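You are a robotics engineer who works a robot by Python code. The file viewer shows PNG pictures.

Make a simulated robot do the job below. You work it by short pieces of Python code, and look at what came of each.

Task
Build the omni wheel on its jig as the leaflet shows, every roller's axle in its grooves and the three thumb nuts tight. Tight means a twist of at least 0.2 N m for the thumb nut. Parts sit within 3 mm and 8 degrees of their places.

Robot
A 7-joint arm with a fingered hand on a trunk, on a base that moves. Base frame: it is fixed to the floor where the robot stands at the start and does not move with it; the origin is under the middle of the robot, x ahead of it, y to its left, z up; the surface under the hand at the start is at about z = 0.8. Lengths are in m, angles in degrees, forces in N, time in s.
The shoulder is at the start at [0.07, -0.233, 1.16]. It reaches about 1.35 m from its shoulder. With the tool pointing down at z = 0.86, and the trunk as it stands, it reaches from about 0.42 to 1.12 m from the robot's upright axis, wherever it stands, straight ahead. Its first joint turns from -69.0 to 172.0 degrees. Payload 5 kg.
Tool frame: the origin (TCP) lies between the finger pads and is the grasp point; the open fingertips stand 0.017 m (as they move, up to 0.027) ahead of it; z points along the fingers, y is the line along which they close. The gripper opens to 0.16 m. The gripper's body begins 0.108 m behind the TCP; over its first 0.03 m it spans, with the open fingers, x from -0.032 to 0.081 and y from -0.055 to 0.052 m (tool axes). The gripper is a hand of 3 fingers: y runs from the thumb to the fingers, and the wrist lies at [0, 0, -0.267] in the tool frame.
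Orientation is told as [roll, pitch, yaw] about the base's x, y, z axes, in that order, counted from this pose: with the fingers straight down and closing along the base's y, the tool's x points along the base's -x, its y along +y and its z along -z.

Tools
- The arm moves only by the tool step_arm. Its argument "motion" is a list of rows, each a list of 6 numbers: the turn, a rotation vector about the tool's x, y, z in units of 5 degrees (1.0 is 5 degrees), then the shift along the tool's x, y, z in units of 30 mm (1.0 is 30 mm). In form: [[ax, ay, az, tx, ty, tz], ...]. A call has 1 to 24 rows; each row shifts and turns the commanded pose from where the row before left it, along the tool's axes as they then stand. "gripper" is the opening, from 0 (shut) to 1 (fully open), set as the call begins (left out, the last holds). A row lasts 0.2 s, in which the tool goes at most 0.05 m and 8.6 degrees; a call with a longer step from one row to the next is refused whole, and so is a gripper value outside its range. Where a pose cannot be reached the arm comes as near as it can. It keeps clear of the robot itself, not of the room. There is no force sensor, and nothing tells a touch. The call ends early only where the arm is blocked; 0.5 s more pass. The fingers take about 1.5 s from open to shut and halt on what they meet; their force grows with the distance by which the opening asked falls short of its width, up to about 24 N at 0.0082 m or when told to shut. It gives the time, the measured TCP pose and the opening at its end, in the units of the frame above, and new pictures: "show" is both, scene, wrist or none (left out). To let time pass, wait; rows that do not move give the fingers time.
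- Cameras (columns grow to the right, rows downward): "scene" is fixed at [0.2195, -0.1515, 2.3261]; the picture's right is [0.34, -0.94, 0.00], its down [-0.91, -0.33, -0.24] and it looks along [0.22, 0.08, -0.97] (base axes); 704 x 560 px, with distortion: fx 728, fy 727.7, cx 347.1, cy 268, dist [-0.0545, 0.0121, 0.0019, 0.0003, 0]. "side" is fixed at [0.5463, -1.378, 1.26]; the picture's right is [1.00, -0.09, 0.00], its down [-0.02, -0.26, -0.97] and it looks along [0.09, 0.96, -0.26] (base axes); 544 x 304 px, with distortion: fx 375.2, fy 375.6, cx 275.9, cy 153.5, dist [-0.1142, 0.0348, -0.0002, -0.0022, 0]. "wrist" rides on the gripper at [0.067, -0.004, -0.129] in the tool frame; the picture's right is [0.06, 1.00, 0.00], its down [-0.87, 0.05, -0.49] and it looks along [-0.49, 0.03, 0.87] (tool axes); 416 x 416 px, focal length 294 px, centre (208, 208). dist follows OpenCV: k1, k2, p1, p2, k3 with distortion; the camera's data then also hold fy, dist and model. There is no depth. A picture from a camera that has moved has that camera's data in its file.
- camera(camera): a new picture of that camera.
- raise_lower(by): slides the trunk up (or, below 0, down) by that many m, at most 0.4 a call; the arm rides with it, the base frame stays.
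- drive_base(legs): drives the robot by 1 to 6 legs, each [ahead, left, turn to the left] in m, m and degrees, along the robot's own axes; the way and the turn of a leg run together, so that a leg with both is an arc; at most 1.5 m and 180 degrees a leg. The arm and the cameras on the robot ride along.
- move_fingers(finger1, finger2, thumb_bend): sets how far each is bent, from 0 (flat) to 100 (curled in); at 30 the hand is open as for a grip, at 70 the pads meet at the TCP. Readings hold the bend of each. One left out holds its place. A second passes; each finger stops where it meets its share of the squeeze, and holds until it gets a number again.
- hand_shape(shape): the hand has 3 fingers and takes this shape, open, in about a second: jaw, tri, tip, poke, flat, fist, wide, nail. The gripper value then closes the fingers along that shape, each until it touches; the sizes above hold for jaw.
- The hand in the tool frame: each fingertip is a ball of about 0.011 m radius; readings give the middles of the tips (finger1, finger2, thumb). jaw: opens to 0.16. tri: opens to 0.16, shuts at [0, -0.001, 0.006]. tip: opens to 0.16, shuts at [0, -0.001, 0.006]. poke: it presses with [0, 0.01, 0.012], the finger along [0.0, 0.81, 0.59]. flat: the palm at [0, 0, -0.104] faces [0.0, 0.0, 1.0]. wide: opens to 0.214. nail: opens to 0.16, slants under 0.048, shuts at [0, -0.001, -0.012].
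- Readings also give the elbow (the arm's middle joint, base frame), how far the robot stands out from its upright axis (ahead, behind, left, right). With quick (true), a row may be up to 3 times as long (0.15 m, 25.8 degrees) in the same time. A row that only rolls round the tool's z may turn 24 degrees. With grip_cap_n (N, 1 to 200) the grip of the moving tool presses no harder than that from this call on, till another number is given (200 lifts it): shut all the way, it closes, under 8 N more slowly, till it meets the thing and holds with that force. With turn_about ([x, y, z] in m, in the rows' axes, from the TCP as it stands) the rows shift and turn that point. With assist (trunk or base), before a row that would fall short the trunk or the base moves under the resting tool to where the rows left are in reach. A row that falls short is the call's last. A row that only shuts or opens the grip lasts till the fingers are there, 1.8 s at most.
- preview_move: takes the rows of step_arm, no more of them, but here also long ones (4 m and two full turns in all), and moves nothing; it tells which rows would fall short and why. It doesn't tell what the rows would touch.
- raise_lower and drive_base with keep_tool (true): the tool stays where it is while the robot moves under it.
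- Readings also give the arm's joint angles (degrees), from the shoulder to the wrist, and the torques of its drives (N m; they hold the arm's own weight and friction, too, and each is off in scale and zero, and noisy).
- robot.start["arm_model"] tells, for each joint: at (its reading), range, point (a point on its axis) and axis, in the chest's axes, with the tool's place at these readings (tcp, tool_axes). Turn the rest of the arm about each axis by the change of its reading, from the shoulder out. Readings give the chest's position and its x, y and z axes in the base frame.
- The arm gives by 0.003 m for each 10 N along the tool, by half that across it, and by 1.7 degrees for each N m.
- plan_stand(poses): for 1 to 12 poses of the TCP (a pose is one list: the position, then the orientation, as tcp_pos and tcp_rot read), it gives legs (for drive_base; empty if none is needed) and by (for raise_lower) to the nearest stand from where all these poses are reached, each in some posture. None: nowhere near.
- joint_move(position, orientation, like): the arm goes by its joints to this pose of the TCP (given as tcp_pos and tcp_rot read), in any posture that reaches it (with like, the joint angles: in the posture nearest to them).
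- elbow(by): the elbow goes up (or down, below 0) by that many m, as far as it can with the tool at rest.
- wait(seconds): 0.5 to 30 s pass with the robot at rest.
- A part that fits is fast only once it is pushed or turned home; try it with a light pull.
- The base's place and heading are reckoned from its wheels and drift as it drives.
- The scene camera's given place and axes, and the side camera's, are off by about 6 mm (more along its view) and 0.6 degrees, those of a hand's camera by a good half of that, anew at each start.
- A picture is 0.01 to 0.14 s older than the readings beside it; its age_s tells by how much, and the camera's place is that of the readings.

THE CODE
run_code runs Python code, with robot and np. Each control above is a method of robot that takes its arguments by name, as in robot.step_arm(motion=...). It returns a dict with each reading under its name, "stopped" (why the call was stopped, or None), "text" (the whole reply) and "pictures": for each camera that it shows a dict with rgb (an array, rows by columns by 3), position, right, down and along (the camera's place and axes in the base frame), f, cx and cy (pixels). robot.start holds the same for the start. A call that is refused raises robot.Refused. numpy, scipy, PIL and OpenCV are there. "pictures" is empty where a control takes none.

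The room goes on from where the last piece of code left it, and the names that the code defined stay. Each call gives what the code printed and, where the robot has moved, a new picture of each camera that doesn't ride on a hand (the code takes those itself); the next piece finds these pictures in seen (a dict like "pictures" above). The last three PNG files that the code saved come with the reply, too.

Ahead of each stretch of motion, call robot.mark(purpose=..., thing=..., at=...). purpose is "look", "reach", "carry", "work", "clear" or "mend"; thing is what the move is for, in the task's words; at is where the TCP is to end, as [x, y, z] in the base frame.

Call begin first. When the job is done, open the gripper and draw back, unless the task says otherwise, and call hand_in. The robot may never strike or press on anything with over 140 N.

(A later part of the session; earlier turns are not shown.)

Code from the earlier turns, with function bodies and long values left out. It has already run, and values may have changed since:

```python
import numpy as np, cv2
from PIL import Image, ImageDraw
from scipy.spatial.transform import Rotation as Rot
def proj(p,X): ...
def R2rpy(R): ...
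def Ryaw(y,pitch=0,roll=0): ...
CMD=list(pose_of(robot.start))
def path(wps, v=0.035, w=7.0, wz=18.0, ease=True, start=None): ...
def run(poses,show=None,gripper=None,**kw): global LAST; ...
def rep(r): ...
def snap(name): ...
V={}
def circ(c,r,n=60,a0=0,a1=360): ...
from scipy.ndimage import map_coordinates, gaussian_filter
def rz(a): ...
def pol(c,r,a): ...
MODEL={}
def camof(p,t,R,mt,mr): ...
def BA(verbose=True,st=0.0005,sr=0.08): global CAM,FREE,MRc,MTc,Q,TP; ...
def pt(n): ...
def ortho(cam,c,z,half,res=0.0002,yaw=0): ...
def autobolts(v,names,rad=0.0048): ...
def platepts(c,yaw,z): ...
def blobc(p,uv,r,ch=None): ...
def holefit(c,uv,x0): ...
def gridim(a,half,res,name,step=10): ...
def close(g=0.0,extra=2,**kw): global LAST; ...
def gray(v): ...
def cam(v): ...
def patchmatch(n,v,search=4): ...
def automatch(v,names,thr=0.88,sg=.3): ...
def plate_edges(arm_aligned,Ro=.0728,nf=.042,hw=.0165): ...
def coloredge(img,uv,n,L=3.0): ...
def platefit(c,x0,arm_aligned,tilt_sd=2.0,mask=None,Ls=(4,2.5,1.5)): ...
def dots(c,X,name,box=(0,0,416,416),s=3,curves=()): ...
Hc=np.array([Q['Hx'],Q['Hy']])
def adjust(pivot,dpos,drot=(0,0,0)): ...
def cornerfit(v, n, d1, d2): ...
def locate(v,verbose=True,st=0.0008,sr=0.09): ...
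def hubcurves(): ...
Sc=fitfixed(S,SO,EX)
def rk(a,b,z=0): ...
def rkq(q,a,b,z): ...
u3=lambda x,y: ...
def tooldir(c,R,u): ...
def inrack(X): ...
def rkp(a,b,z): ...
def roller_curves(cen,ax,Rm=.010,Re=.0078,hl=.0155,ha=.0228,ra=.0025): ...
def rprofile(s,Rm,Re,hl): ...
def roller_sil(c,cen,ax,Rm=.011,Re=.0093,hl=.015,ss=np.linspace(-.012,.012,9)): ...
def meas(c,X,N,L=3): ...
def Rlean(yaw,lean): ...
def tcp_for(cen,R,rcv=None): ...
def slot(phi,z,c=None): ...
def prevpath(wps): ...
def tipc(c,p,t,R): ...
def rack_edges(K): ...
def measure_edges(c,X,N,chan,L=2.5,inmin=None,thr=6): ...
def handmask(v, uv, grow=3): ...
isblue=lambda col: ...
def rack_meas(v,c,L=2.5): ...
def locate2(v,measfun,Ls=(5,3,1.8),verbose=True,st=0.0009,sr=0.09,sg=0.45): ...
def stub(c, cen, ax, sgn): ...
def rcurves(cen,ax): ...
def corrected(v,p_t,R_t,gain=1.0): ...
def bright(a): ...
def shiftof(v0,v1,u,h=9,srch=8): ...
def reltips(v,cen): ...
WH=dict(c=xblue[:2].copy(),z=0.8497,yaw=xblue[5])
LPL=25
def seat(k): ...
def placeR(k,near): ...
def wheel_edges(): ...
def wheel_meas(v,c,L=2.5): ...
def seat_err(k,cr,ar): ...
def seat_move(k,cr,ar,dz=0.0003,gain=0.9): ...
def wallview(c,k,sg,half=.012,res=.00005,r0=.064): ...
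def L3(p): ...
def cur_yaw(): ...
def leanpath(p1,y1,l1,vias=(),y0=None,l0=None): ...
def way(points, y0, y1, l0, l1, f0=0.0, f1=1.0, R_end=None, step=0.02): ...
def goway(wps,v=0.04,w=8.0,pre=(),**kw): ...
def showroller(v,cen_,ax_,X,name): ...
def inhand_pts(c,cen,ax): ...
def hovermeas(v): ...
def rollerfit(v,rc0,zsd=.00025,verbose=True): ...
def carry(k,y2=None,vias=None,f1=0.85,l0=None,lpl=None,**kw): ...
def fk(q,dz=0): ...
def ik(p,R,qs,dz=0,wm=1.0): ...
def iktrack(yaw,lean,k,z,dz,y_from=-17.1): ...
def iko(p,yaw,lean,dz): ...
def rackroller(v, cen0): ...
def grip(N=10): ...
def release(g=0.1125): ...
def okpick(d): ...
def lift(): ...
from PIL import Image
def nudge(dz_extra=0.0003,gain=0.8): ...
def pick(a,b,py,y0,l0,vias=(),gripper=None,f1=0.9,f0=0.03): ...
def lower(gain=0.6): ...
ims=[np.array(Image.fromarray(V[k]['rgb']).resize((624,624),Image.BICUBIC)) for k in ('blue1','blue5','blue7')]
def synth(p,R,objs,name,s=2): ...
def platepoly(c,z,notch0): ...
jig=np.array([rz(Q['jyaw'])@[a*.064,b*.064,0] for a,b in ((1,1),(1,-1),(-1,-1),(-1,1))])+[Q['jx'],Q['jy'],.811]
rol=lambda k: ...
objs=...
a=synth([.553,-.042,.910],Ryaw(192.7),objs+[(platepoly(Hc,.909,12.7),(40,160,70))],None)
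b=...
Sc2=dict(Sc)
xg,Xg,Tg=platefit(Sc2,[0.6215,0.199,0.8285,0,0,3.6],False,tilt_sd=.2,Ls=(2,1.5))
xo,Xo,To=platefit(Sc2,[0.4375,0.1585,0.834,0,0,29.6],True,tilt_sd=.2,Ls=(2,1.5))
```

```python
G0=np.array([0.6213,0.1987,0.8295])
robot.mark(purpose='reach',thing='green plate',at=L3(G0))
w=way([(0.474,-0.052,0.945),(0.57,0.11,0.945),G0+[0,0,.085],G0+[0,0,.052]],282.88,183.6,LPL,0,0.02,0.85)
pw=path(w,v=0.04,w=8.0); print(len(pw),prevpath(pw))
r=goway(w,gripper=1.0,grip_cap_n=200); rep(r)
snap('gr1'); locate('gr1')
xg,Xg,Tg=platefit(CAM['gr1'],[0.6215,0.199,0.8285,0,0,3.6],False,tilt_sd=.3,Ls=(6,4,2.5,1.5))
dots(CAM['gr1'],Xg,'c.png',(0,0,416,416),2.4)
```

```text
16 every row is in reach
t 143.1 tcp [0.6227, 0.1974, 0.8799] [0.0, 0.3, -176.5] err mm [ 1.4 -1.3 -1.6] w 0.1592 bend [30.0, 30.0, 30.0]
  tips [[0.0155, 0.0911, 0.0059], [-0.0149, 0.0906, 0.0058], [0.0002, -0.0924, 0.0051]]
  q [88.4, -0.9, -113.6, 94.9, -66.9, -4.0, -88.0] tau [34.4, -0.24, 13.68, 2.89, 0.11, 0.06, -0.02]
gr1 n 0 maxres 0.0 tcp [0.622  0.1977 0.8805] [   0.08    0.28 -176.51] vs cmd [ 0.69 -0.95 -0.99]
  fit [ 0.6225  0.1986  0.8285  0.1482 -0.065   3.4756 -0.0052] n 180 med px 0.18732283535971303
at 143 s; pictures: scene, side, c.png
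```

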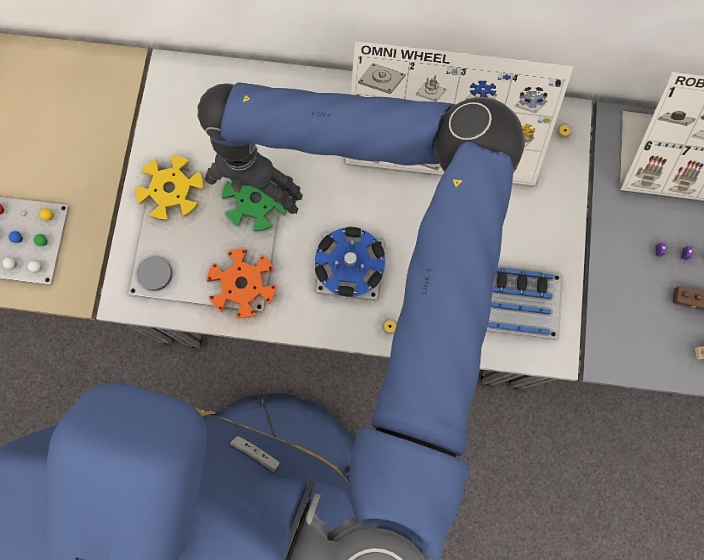

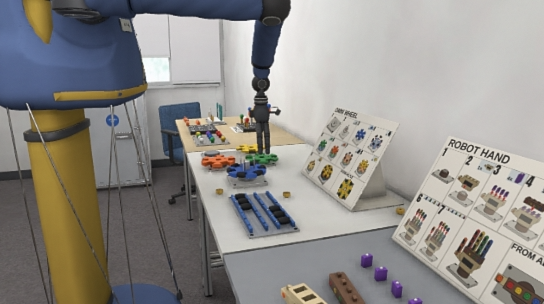

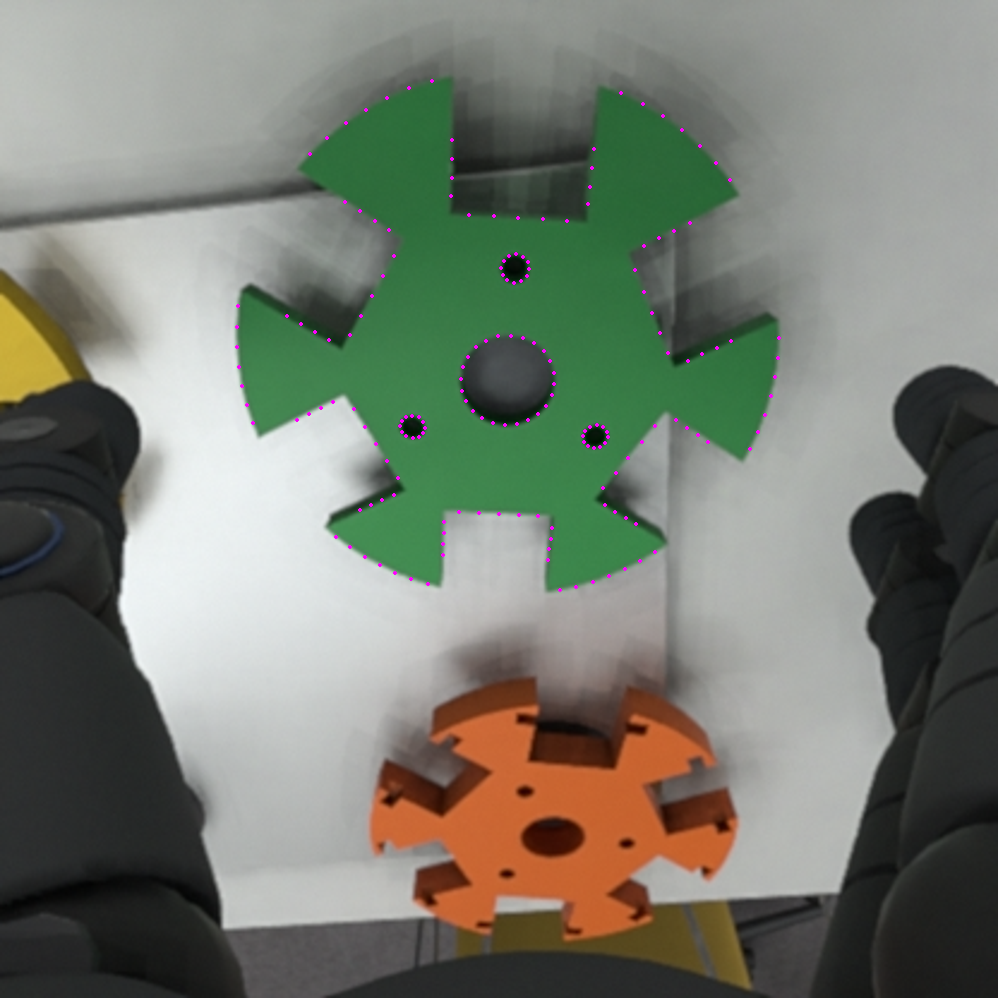

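```python
pg=np.array([xg[0],xg[1],0.8300]); Rg=Ryaw(180+xg[5])
q,Rq=corrected('gr1',pg,Rg,0.6); q[2]=pg[2]-.0003
r=run([(q+[0,0,d],Rq) for d in (.036,.02,.008,.002,0)]); rep(r)
snap('gr2'); locate('gr2')
x2,X2,T2=platefit(CAM['gr2'],xg[:6],False,tilt_sd=.3,mask=lambda P_,uv:~handmask('gr2',uv))
t,R=TP['gr2']; print('plate top centre in tool',(R.T@(x2[:3]-t)*1000).round(2))
if np.abs((R.T@(x2[:3]-t))[:2]).max()<.003 and 0.0<(R.T@(x2[:3]-t))[2]<.0035:
    r=close(extra=2); rep(r); snap('gr3'); locate('gr3')
    x3,X3,T3=platefit(CAM['gr3'],x2[:6],False,tilt_sd=2,mask=lambda P_,uv:~handmask('gr3',uv))
    t,R=TP['gr3']; print('plate top centre in tool',(R.T@(x3[:3]-t)*1000).round(2)); dots(CAM['gr3'],X3,'c.png',(0,0,416,416),2.4)
```

```text
t 144.5 tcp [0.6222, 0.1979, 0.8302] [0.0, 0.2, -176.5] err mm [ 0.1 -1.3  0.5] w 0.1592 bend [30.0, 30.0, 30.0]
  tips [[0.0155, 0.0911, 0.0059], [-0.0149, 0.0906, 0.0058], [0.0002, -0.0924, 0.0051]]
  q [85.0, -1.8, -115.9, 91.4, -64.6, -6.0, -90.4] tau [34.31, -0.57, 13.37, 3.99, 0.28, -0.08, 0.06]
gr2 n 0 maxres 0.0 tcp [0.6218 0.1982 0.83  ] [   0.06    0.14 -176.49] vs cmd [-0.28 -0.96  0.31]
  fit [ 0.622   0.1981  0.8284  0.1483  0.1032  3.3207 -0.1085] n 180 med px 0.17453456945510115
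plate top centre in tool [0.11 0.13 1.65]
t 146.4 tcp [0.6222, 0.1979, 0.8304] [-0.1, 0.2, -176.5] err mm [ 0.1 -1.3  0.7] w 0.1375 bend [36.0, 36.0, 35.0]
  tips [[0.0148, 0.0788, 0.0062], [-0.0151, 0.0783, 0.0074], [-0.0001, -0.081, 0.0049]]
  q [85.0, -1.7, -115.9, 91.5, -64.5, -6.0, -90.4] tau [33.88, -1.61, 12.85, 3.99, 0.0, -0.02, 0.09]
gr3 n 0 maxres 0.0 tcp [0.6218 0.1982 0.8302] [  -0.04    0.14 -176.49] vs cmd [-0.28 -0.95  0.5 ]
  fit [ 0.6223  0.1984  0.8284 -0.0112  0.0855  3.1857  0.0033] n 147 med px 0.2138699493754708
plate top centre in tool [ 0.47 -0.18  1.83]
at 146 s; pictures: scene, side, c.png
```

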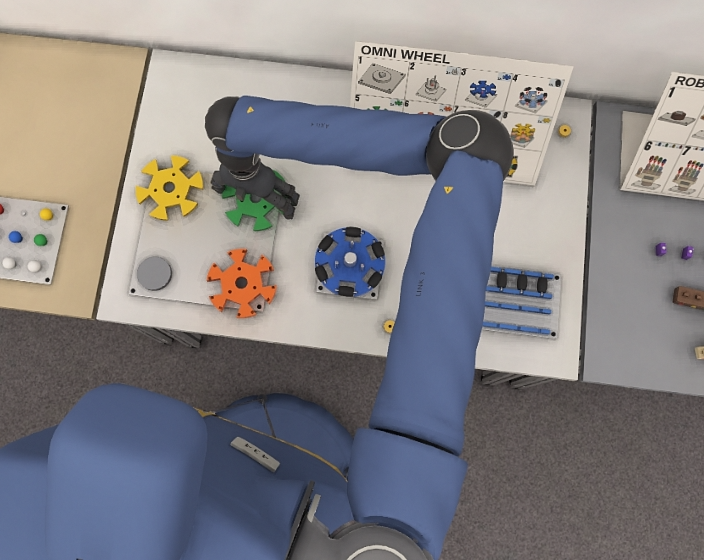

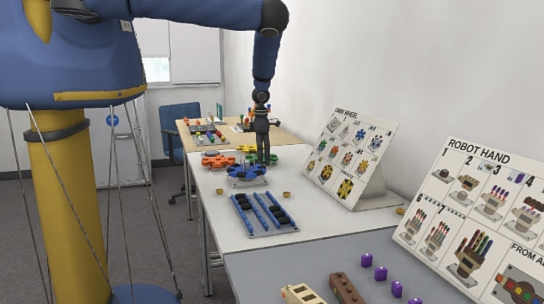

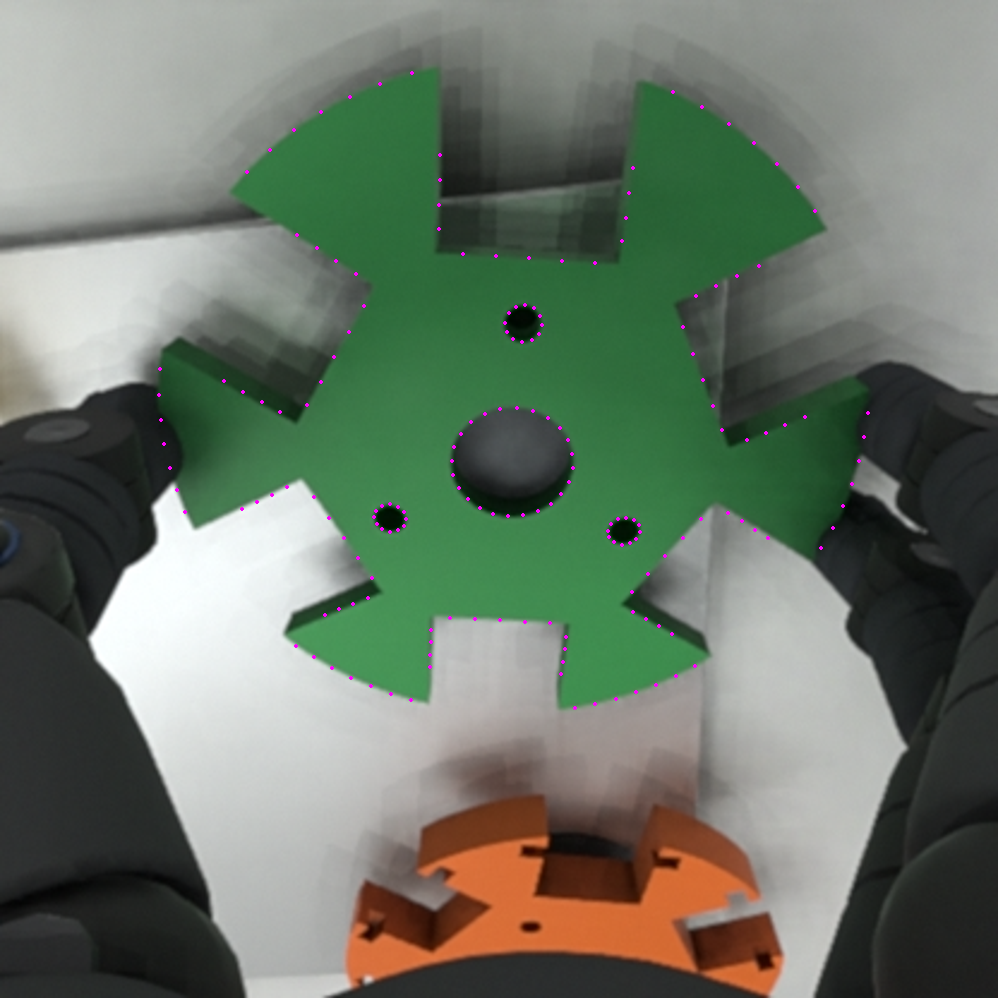

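```python
def thick(v,x,arm):
    c=CAM[v]; P_,N=plate_edges(arm); Tm=Rot.from_euler('zxy',[x[5],x[3],x[4]],degrees=True).as_matrix(); X=P_@Tm.T+x[:3]; Nw=N@Tm.T
    d=c['position']-X; d/=np.linalg.norm(d,axis=1)[:,None]; m=((d*Nw).sum(1)>.3)&(np.linalg.norm(P_,axis=1)>.04)
    img=c['rgb'].astype(float); hs=np.arange(.004,.018,.00025); out=[]
    for p in X[m]:
        uv=proj(c,[p-[0,0,h] for h in hs]); col=np.stack([map_coordinates(img[:,:,k],uv.T[::-1],order=1) for k in range(3)],1); out.append(hs[np.argmax(np.linalg.norm(np.gradient(gaussian_filter(col,(1.5,0)),axis=0),axis=1))])
    return np.round(np.sort(out)*1000,1)
print(thick('gr3',x3,False))
Hxy=np.array([0.5532,-0.0417]); HY=12.72
t,R=TP['gr3']; PIN=dict(p=R.T@(x3[:3]-t),R=R.T@T3)
def plate_tcp(top,yaw):
    Rt=rz(yaw)@PIN['R'].T; return np.array(top)-Rt@PIN['p'],Rt
ph,Rh=plate_tcp([*Hxy,.9085],HY); print(ph,R2rpy(Rh))
robot.mark(purpose='carry',thing='green plate',at=L3(ph-[0,0,.05]))
p0=CMD[0].copy(); pre=[(p0+[0,0,d],CMD[1].copy()) for d in (.002,.008,.02)]
y0=R2rpy(CMD[1])[2]%360; y1=R2rpy(Rh)[2]%360
w=way([p0+[0,0,.10],ph+[0.01,0.04,.028],ph+[0,0,.018],ph],y0,y1,0,0,0.2,0.85)
w=[a for a in w if not(a[0][2]<p0[2]+.021)]
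r=goway(w,v=0.036,pre=pre); rep(r); snap('gr4'); locate('gr4')
t,R=TP['gr4']; x0=np.r_[t+R@PIN['p'],0,0,HY]
x4,X4,T4=platefit(CAM['gr4'],x0,False,tilt_sd=2,mask=lambda P_,uv:~handmask('gr4',uv)); print((R.T@(x4[:3]-t)*1000).round(2))
dots(CAM['gr4'],X4,'c.png',(0,0,416,416),2.4)
```

```text
[ 5.8  6.8  7.   7.   7.3  7.3  7.5  7.5  7.5  8.   8.3  8.3  8.3  8.5  8.8 12.5]
[ 0.5528 -0.042   0.9103] [  -0.0445    0.2276 -166.9603]
t 149.8 tcp [0.5539, -0.0421, 0.9111] [0.4, -0.1, -167.1] err mm [ 1.1 -0.1  0.8] w 0.1375 bend [36.0, 36.0, 36.0]
  tips [[0.0148, 0.0788, 0.0062], [-0.0151, 0.0783, 0.0074], [-0.0001, -0.081, 0.0049]]
  q [93.0, 22.6, -117.7, 121.5, -66.0, -11.3, -97.1] tau [31.79, -0.4, 12.35, 5.79, -0.03, -0.11, -0.01]
gr4 n 0 maxres 0.0 tcp [ 0.5528 -0.0419  0.9115] [   0.35   -0.08 -167.05] vs cmd [0.05 0.12 1.22]
  fit [ 0.5533 -0.0416  0.9097 -0.5755  0.0836 12.9389 -0.1468] n 163 med px 0.2563051952549743
[ 0.55 -0.15  1.81]
at 150 s; pictures: scene, side, c.png
```

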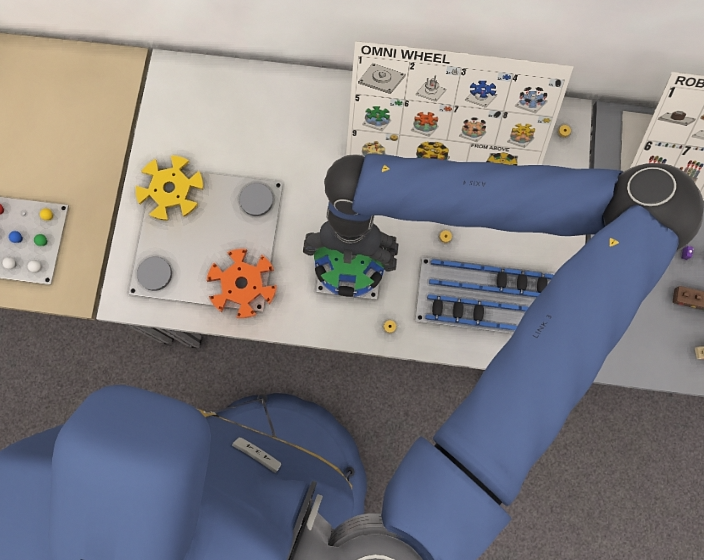

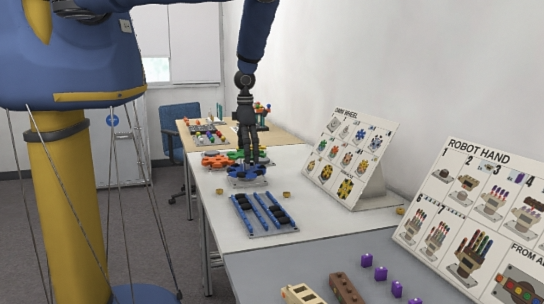

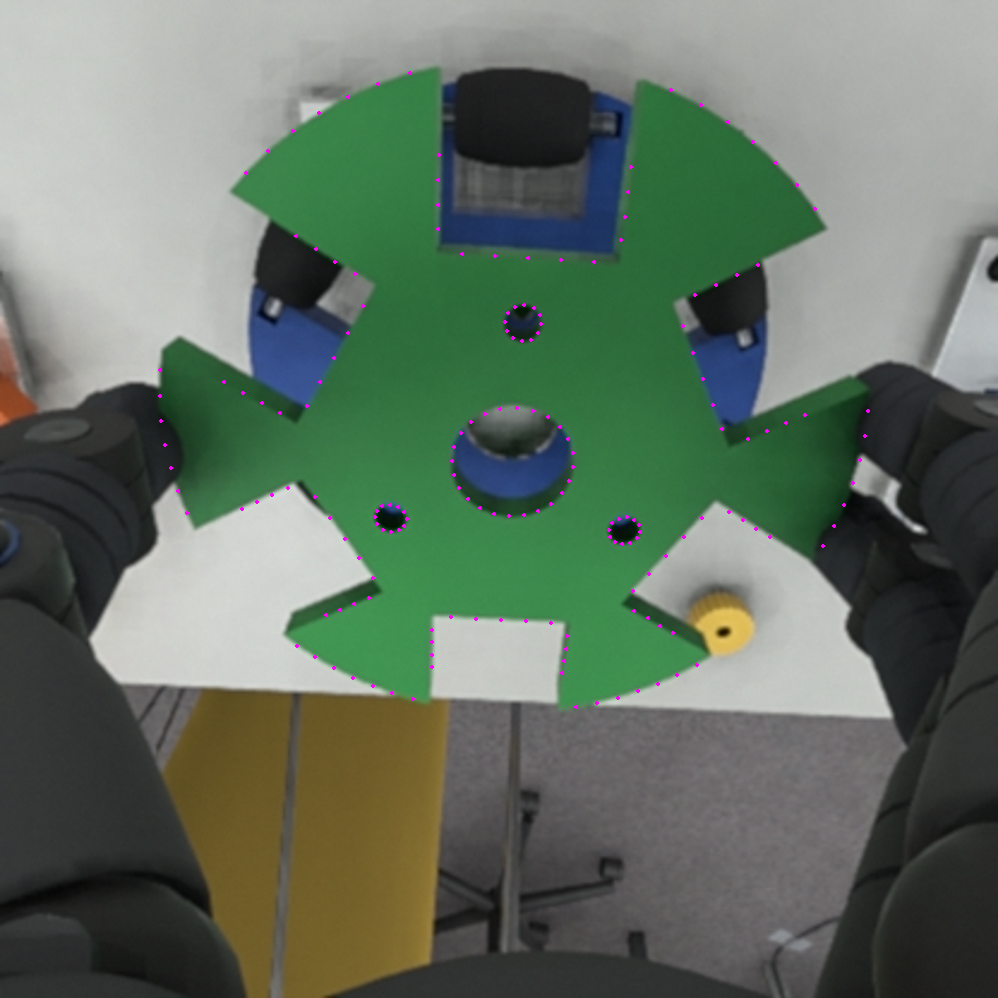

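```python
def heldmask(v,x,arm,th,grow=2):
    c=CAM[v]; m=np.zeros((416*4,416*4),np.uint8); Tm=Rot.from_euler('zxy',[x[5],x[3],x[4]],degrees=True).as_matrix()
    for h in np.linspace(0,th,6):
        X=platepoly((0,0),-h,30 if arm else 0)@Tm.T+x[:3]; cv2.fillPoly(m,[np.round((proj(c,X)+.5)*4).astype(np.int32)],1)
    m=cv2.dilate(m,np.ones((8*grow+1,)*2,np.uint8)); return m[2::4,2::4]>0
def under_meas(M):
    def f(v,c,L=2.5):
        X,e,n,ok=wheel_meas(v,c,L); q=np.clip(np.round(e).astype(int),0,415); return X,e,n,ok&~M[q[:,1],q[:,0]]
    return f
_we=wheel_edges
def wheel_edges_dense():
    P_=[];N=[]
    for k in range(6):
        Rk=rz(60*k)
        for y in np.linspace(-.013,.013,9): P_.append(Rk@[.042,y,0]); N.append(Rk@[1,0,0])
        for x in np.linspace(.045,.053,4):
            for sg in (1,-1): P_.append(Rk@[x,sg*.0166,0]); N.append(Rk@[0,-sg,0])
        for a in np.linspace(16,44,15): d=Rk@pol([0,0,0],1,a); P_.append(d*.0727); N.append(d)
        if WH['col']!='green':
          for sg in (1,-1):
            for y in (.019,.0215):
                P_+=[Rk@[.064+.00285,sg*y,0],Rk@[.064-.00285,sg*y,0]]; N+=[Rk@[-1,0,0],Rk@[1,0,0]]
            P_.append(Rk@[.064,sg*.0236,0]); N.append(Rk@[0,-sg,0])
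    Rw=rz(WH['yaw']); return np.array(P_)@Rw.T+[*WH['c'],WH['z']],np.array(N)@Rw.T
def overstack(v,x0,arm,th,show='c.png'):
    global wheel_edges
    locate(v,False); x,X,Tm=platefit(CAM[v],x0,arm,tilt_sd=2,mask=lambda P_,uv:~handmask(v,uv)); M=heldmask(v,x,arm,th)
    wheel_edges=wheel_edges_dense
    try: c,Xw=locate2(v,under_meas(M),Ls=(3,2,1.5))
    finally: wheel_edges=_we
    x,X,Tm=platefit(c,x[:6],arm,tilt_sd=2,mask=lambda P_,uv:~handmask(v,uv))
    b=x[:3]+Tm@[0,0,-th]; print('  bottom centre off hub mm',((b[:2]-Hxy)*1000).round(2),'bottom z',b[2].round(4),'tilt',x[3:5].round(2),'yaw off',((x[5]-HY+60)%120-60).round(2))
    dots(c,np.r_[X,Xw],show,(40,10,376,310),3.4,curves=[circ(pt('post'),.012)]+[circ(pt('s%d'%i),.003) for i in range(3)])
    return x,Tm
x4,T4=overstack('gr4',x4[:6],False,.008)
```

```text
fit [ 0.5533 -0.0416  0.9097 -0.5758  0.0818 12.9384 -0.1461] n 163 med px 0.25854648881978504
gr4 edges 47 med px 0.14 tcp [ 0.554  -0.0411  0.911 ] vs cmd [1.24 0.87 0.71] sd [0.13 0.14 0.2 ] rot [-0.36 -0.01 -0.1 ]
  fit [ 0.5545 -0.0409  0.9092 -0.5707  0.074  12.9161 -0.1553] n 163 med px 0.253994812376787
  bottom centre off hub mm [1.32 0.77] bottom z 0.9012 tilt [-0.57  0.07] yaw off 0.2
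at 150 s; pictures: c.png
```

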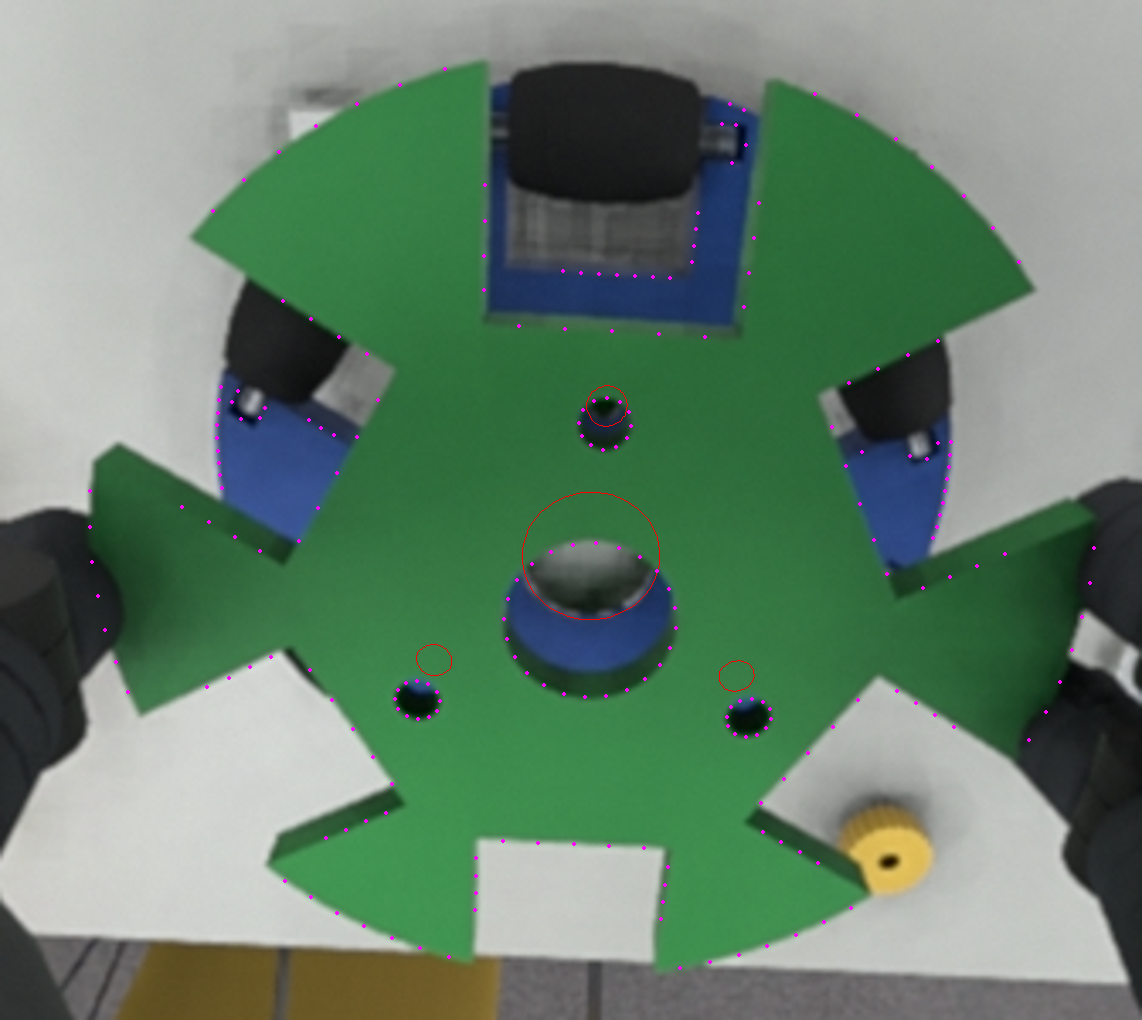

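```python
def platecorr(x,th,dz,gain=0.8):
    b=x[:3]-[0,0,th]; d=np.r_[(Hxy-b[:2])*gain,dz]; return adjust(b,d,(-x[3]*.7,-x[4]*.7,-((x[5]-HY+60)%120-60)*.7))
q,Rq=platecorr(x4,.008,-0.0058)
r=run([(q+[0,0,.003],Rq),(q+[0,0,.0008],Rq),(q,Rq)]); rep(r); snap('gr5')
x5,T5=overstack('gr5',np.r_[Hxy,x4[2]-.0058,0,0,HY],False,.008)
```

```text
t 150.9 tcp [0.5522, -0.0437, 0.9049] [-0.2, 0.4, -167.1] err mm [ 0.5 -1.   0.4] w 0.1375 bend [36.0, 36.0, 36.0]
  tips [[0.0148, 0.0788, 0.0062], [-0.0151, 0.0783, 0.0074], [-0.0001, -0.081, 0.0049]]
  q [92.4, 23.2, -117.9, 121.6, -65.3, -12.4, -97.7] tau [32.38, 0.08, 11.85, 5.49, 0.32, -0.04, 0.07]
  fit [ 0.5522 -0.0432  0.9033  0.153  -0.2429 12.9926 -0.1047] n 162 med px 0.24011768559523927
gr5 edges 26 med px 0.12 tcp [ 0.5526 -0.0423  0.9054] vs cmd [0.9  0.4  0.93] sd [0.13 0.15 0.2 ] rot [-0.03 -0.28  0.01]
  fit [ 0.5531 -0.042   0.9036  0.1515 -0.2468 12.9875 -0.0973] n 162 med px 0.24759250361400414
  bottom centre off hub mm [-0.06 -0.31] bottom z 0.8956 tilt [ 0.15 -0.25] yaw off 0.27
at 151 s; pictures: scene, side, c.png
```

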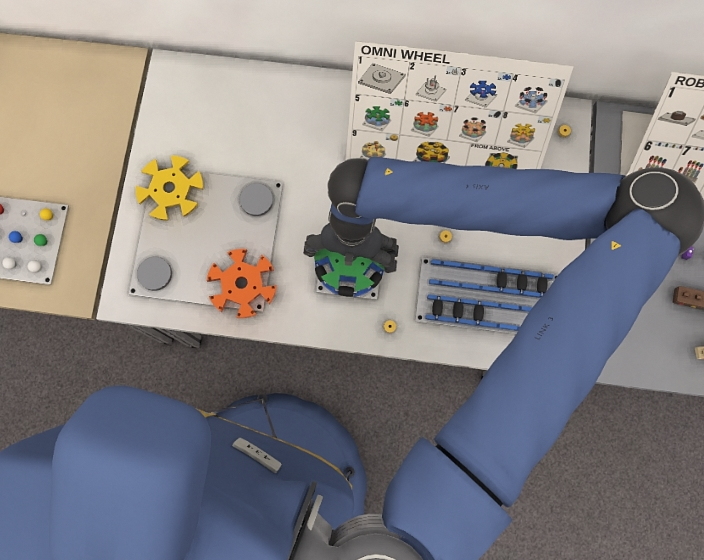

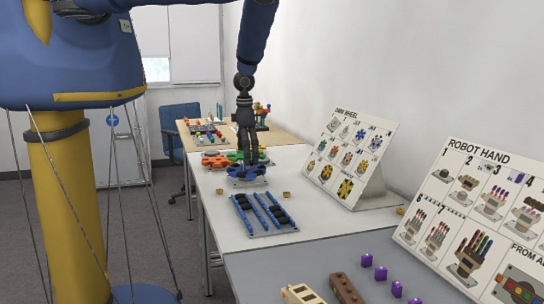

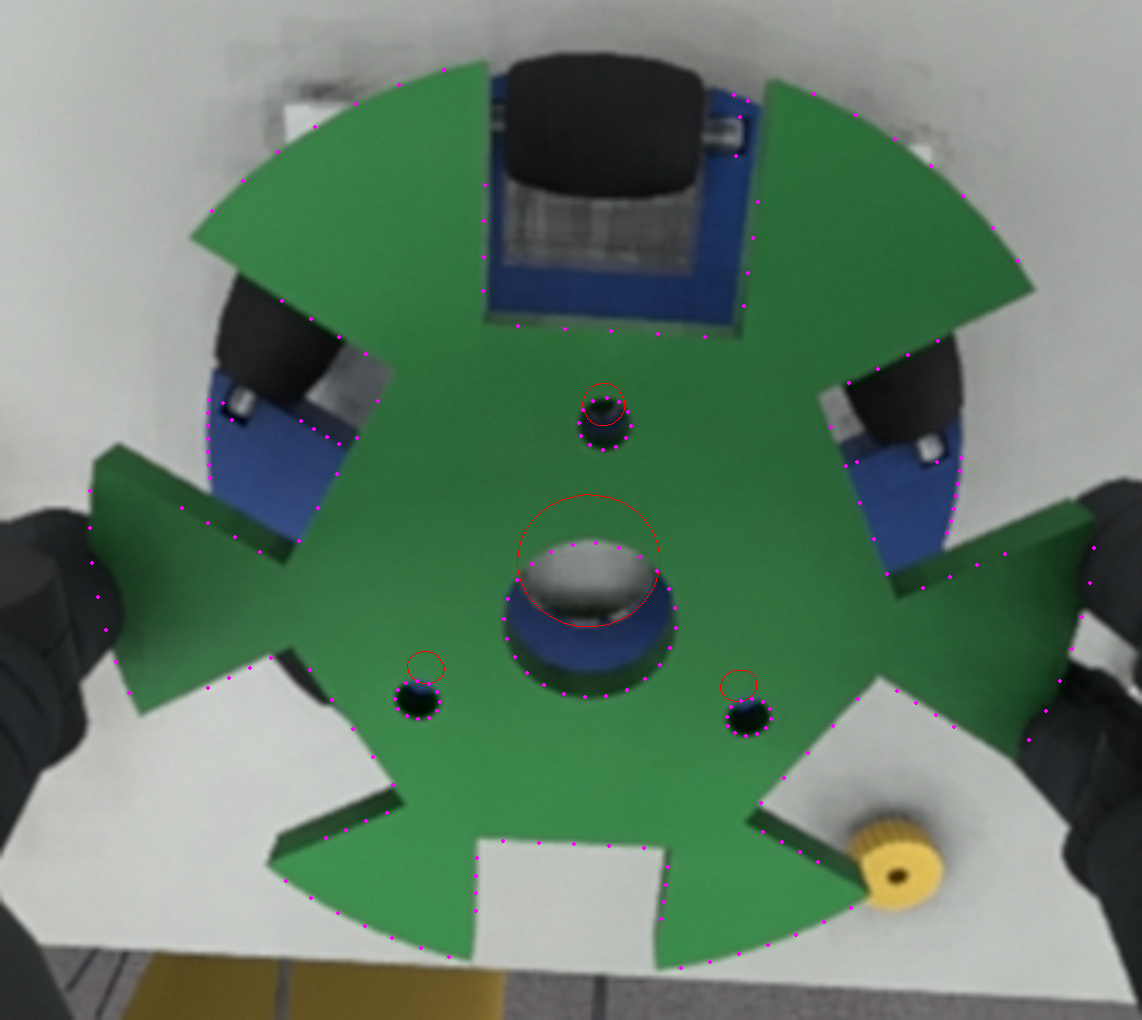

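```python
q,Rq=platecorr(x5,.008,-0.008,0.5)
r=run([(q+[0,0,d],Rq) for d in (.006,.004,.002,0)]); rep(r); snap('gr6')
x6,T6=overstack('gr6',np.r_[Hxy,x5[2]-.008,0,0,HY],False,.008)
t,R=TP['gr6']; print((R.T@(x6[:3]-t)*1000).round(2))
```

```text
t 151.9 tcp [0.5531, -0.0426, 0.8972] [-0.2, 0.4, -167.1] err mm [ 1.3 -0.1  0.7] w 0.1374 bend [36.0, 36.0, 36.0]
  tips [[0.0148, 0.0788, 0.0062], [-0.015, 0.0782, 0.0067], [-0.0001, -0.081, 0.0049]]
  q [91.9, 23.0, -118.7, 121.1, -64.5, -13.0, -98.1] tau [31.26, 1.07, 11.89, 5.74, -0.06, -0.11, -0.08]
  fit [ 0.5531 -0.042   0.896   0.1594 -0.1283 12.9043 -0.0612] n 157 med px 0.25857193846320625
gr6 edges 5 med px 0.06 tcp [ 0.5524 -0.0427  0.8976] vs cmd [ 0.67 -0.2   1.06] sd [0.21 0.67 0.69] rot [ 0.08 -0.43  0.21]
  fit [ 0.553  -0.0423  0.8957  0.1582 -0.1272 12.9027 -0.0612] n 157 med px 0.2588434628382267
  bottom centre off hub mm [-0.22 -0.62] bottom z 0.8877 tilt [ 0.16 -0.13] yaw off 0.18
[ 0.59 -0.25  1.86]
at 152 s; pictures: scene, side, c.png
```

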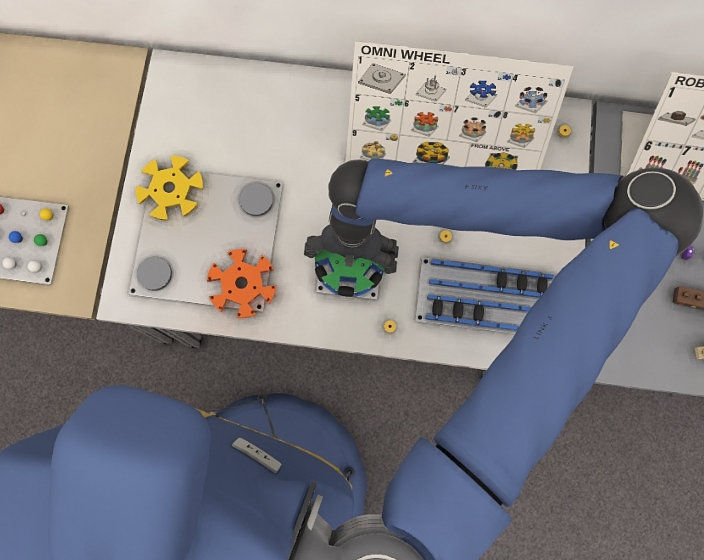

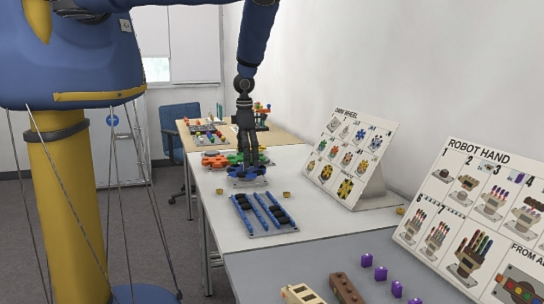

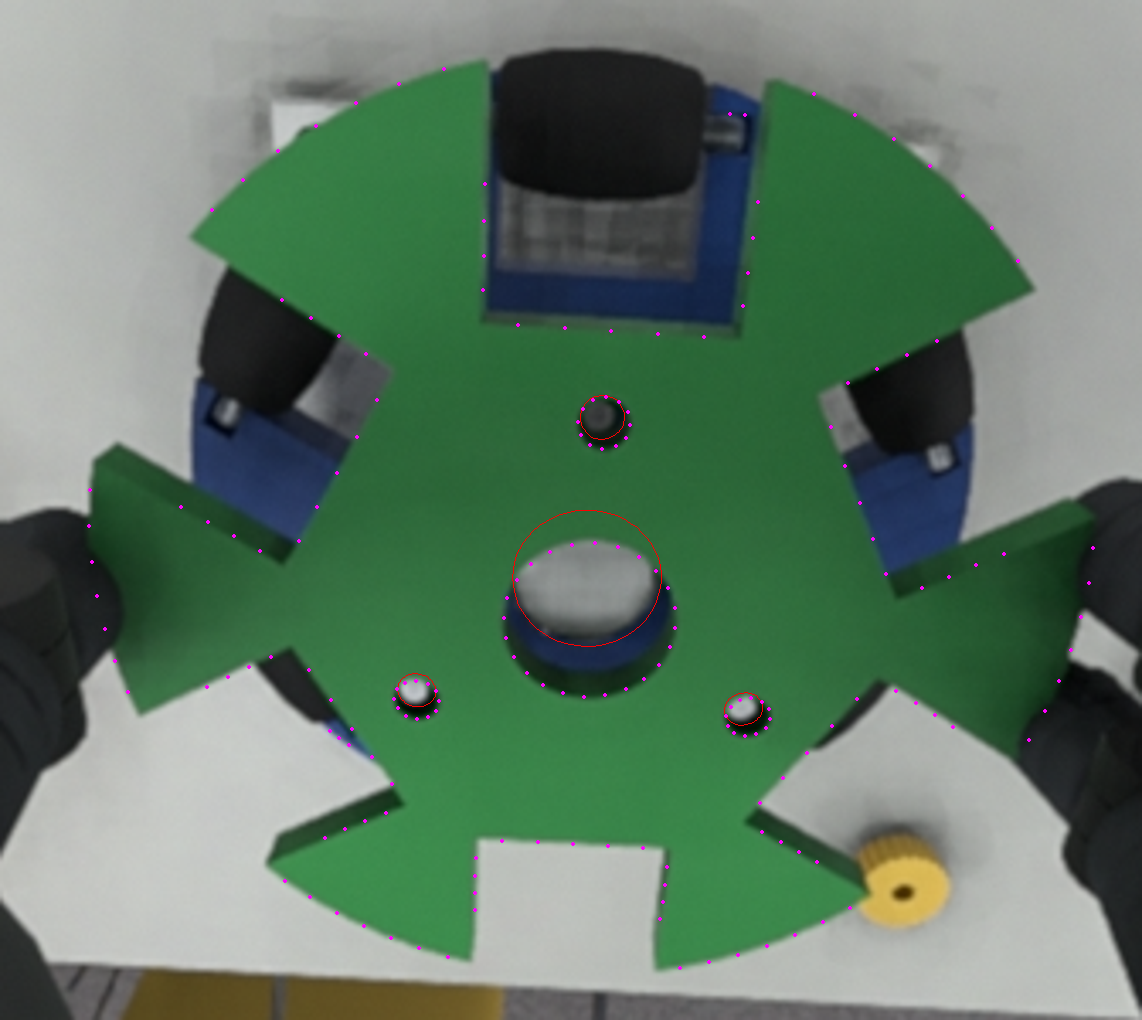

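```python
q=CMD[0]+[0,.0005,0]; Rq=CMD[1].copy()
r=run([(q-[0,0,d],Rq) for d in (.003,.007,.012,.019,.026,.032,.036,.038,.0388)]); rep(r); snap('gr7'); locate('gr7')
x7,X7,T7=platefit(CAM['gr7'],np.r_[Hxy,.858,0,0,HY],False,tilt_sd=2,mask=lambda P_,uv:~handmask('gr7',uv))
t,R=TP['gr7']; print((R.T@(x7[:3]-t)*1000).round(2))
dots(CAM['gr7'],X7,'c.png',(40,10,376,330),3.2,curves=[circ(pt('post'),.012)]+[circ(pt('s%d'%i),.003) for i in range(3)])
```

```text
t 154.0 tcp [0.553, -0.0422, 0.8595] [-0.1, 0.4, -167.1] err mm [ 1.2 -0.2  1.8] w 0.1344 bend [37.0, 38.0, 36.0]
  tips [[0.0155, 0.0746, 0.0066], [-0.0151, 0.0757, 0.0068], [-0.0002, -0.0777, 0.0067]]
  q [88.8, 22.3, -119.9, 118.5, -63.2, -15.5, -100.0] tau [29.29, -0.38, 10.3, 6.56, 0.14, 0.15, -0.01]
gr7 n 0 maxres 0.0 tcp [ 0.5526 -0.042   0.8601] [  -0.08    0.38 -167.11] vs cmd [0.8  0.06 2.42]
  fit [ 0.5532 -0.0414  0.8594 -0.02   -0.0433 12.9442 -0.2401] n 121 med px 0.20867735859596542
[ 0.72 -0.46  0.76]
at 154 s; pictures: scene, side, c.png
```

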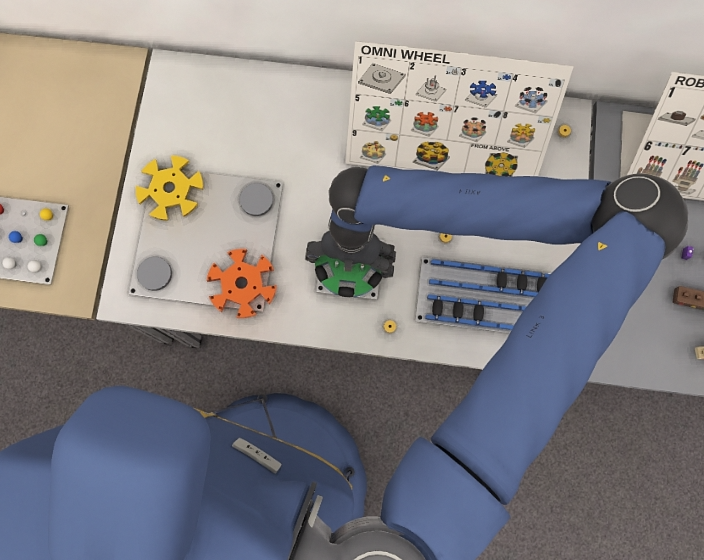

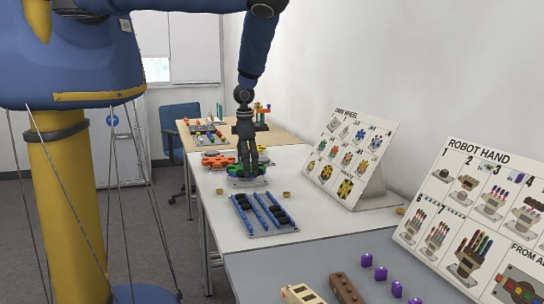

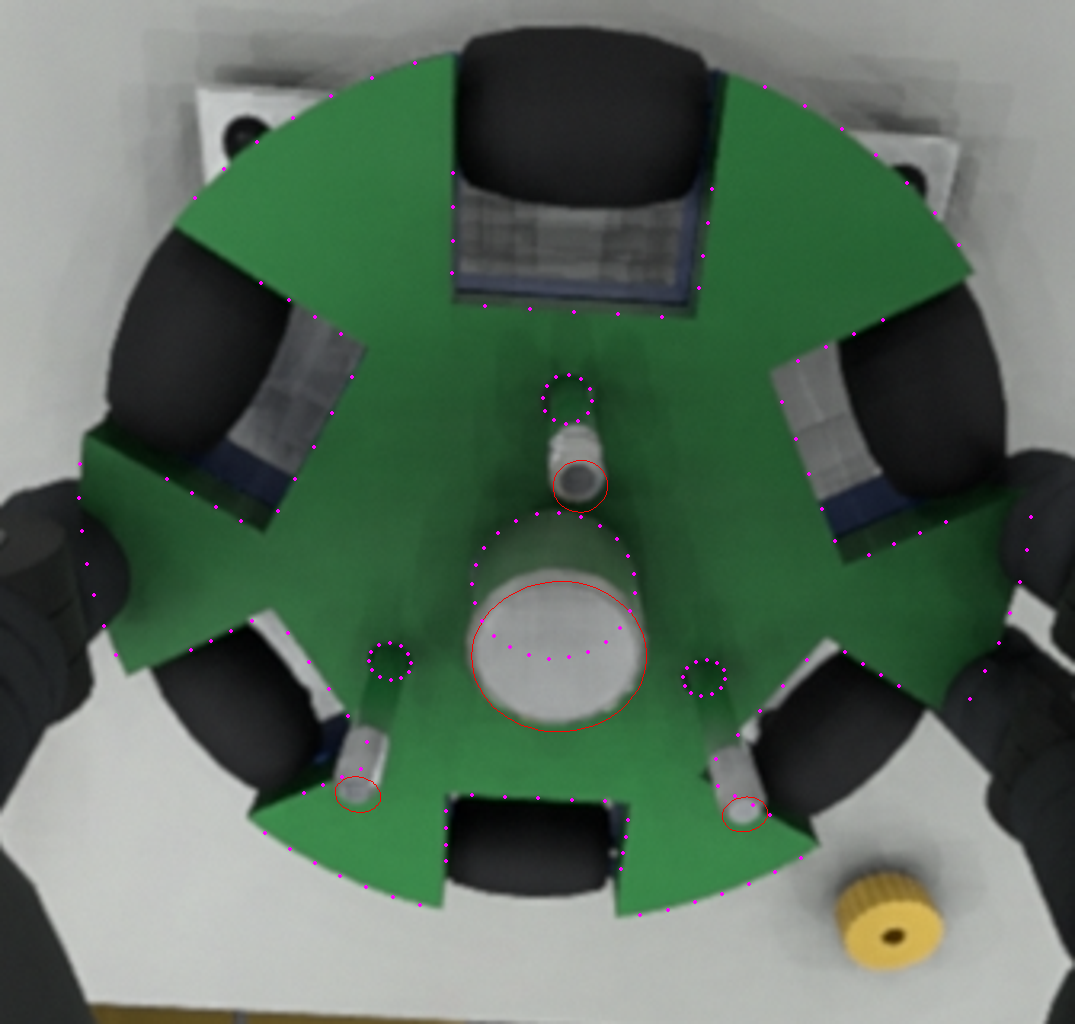

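```python
p0=CMD[0].copy(); Rr=CMD[1].copy()
robot.mark(purpose='clear',thing='green plate',at=L3(p0+[0,0,.068]))
r=run([(p0+[0,0,.001],Rr)]*3+[(p0+[0,0,d],Rr) for d in (.008,.028,.052,.068)],gripper=1.0); rep(r); snap('gr8'); locate('gr8')
x8,X8,T8=platefit(CAM['gr8'],np.r_[Hxy,.858,0,0,HY],False,tilt_sd=2)
dots(CAM['gr8'],X8,'c.png',(70,10,350,260),4,curves=[circ(pt('post'),.012)]+[circ(pt('s%d'%i),.003) for i in range(3)],)
print(proj(CAM['gr8'],[pt(n) for n in ('jFR','jFL','jNL','jNR','post','s0','s1','s2')]))
```

```text
t 155.9 tcp [0.5531, -0.0425, 0.925] [-0.5, 0.0, -167.2] err mm [ 1.3 -0.5 -0.7] w 0.1598 bend [30.0, 30.0, 30.0]
  tips [[0.0152, 0.0896, 0.0073], [-0.0153, 0.0902, 0.0067], [0.0004, -0.0919, 0.0056]]
  q [93.9, 23.5, -117.2, 122.5, -65.9, -10.5, -97.0] tau [31.04, -0.54, 11.69, 4.66, 0.08, 0.1, 0.01]
gr8 n 0 maxres 0.0 tcp [ 0.5523 -0.0424  0.926 ] [  -0.46   -0.02 -167.21] vs cmd [ 0.5  -0.38  0.29]
  fit [ 0.5517 -0.0414  0.8581 -0.0443  0.1314 12.8652 -0.0613] n 172 med px 0.16847470314615146
[[292.4243  61.3436]
 [142.247   50.7905]
 [148.0513 187.1575]
 [267.9124 194.4843]
 [212.6981 161.4194]
 [216.4596 118.0403]
 [169.4886 188.9777]
 [252.5646 193.8255]]
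at 156 s; pictures: scene, side, c.png
```

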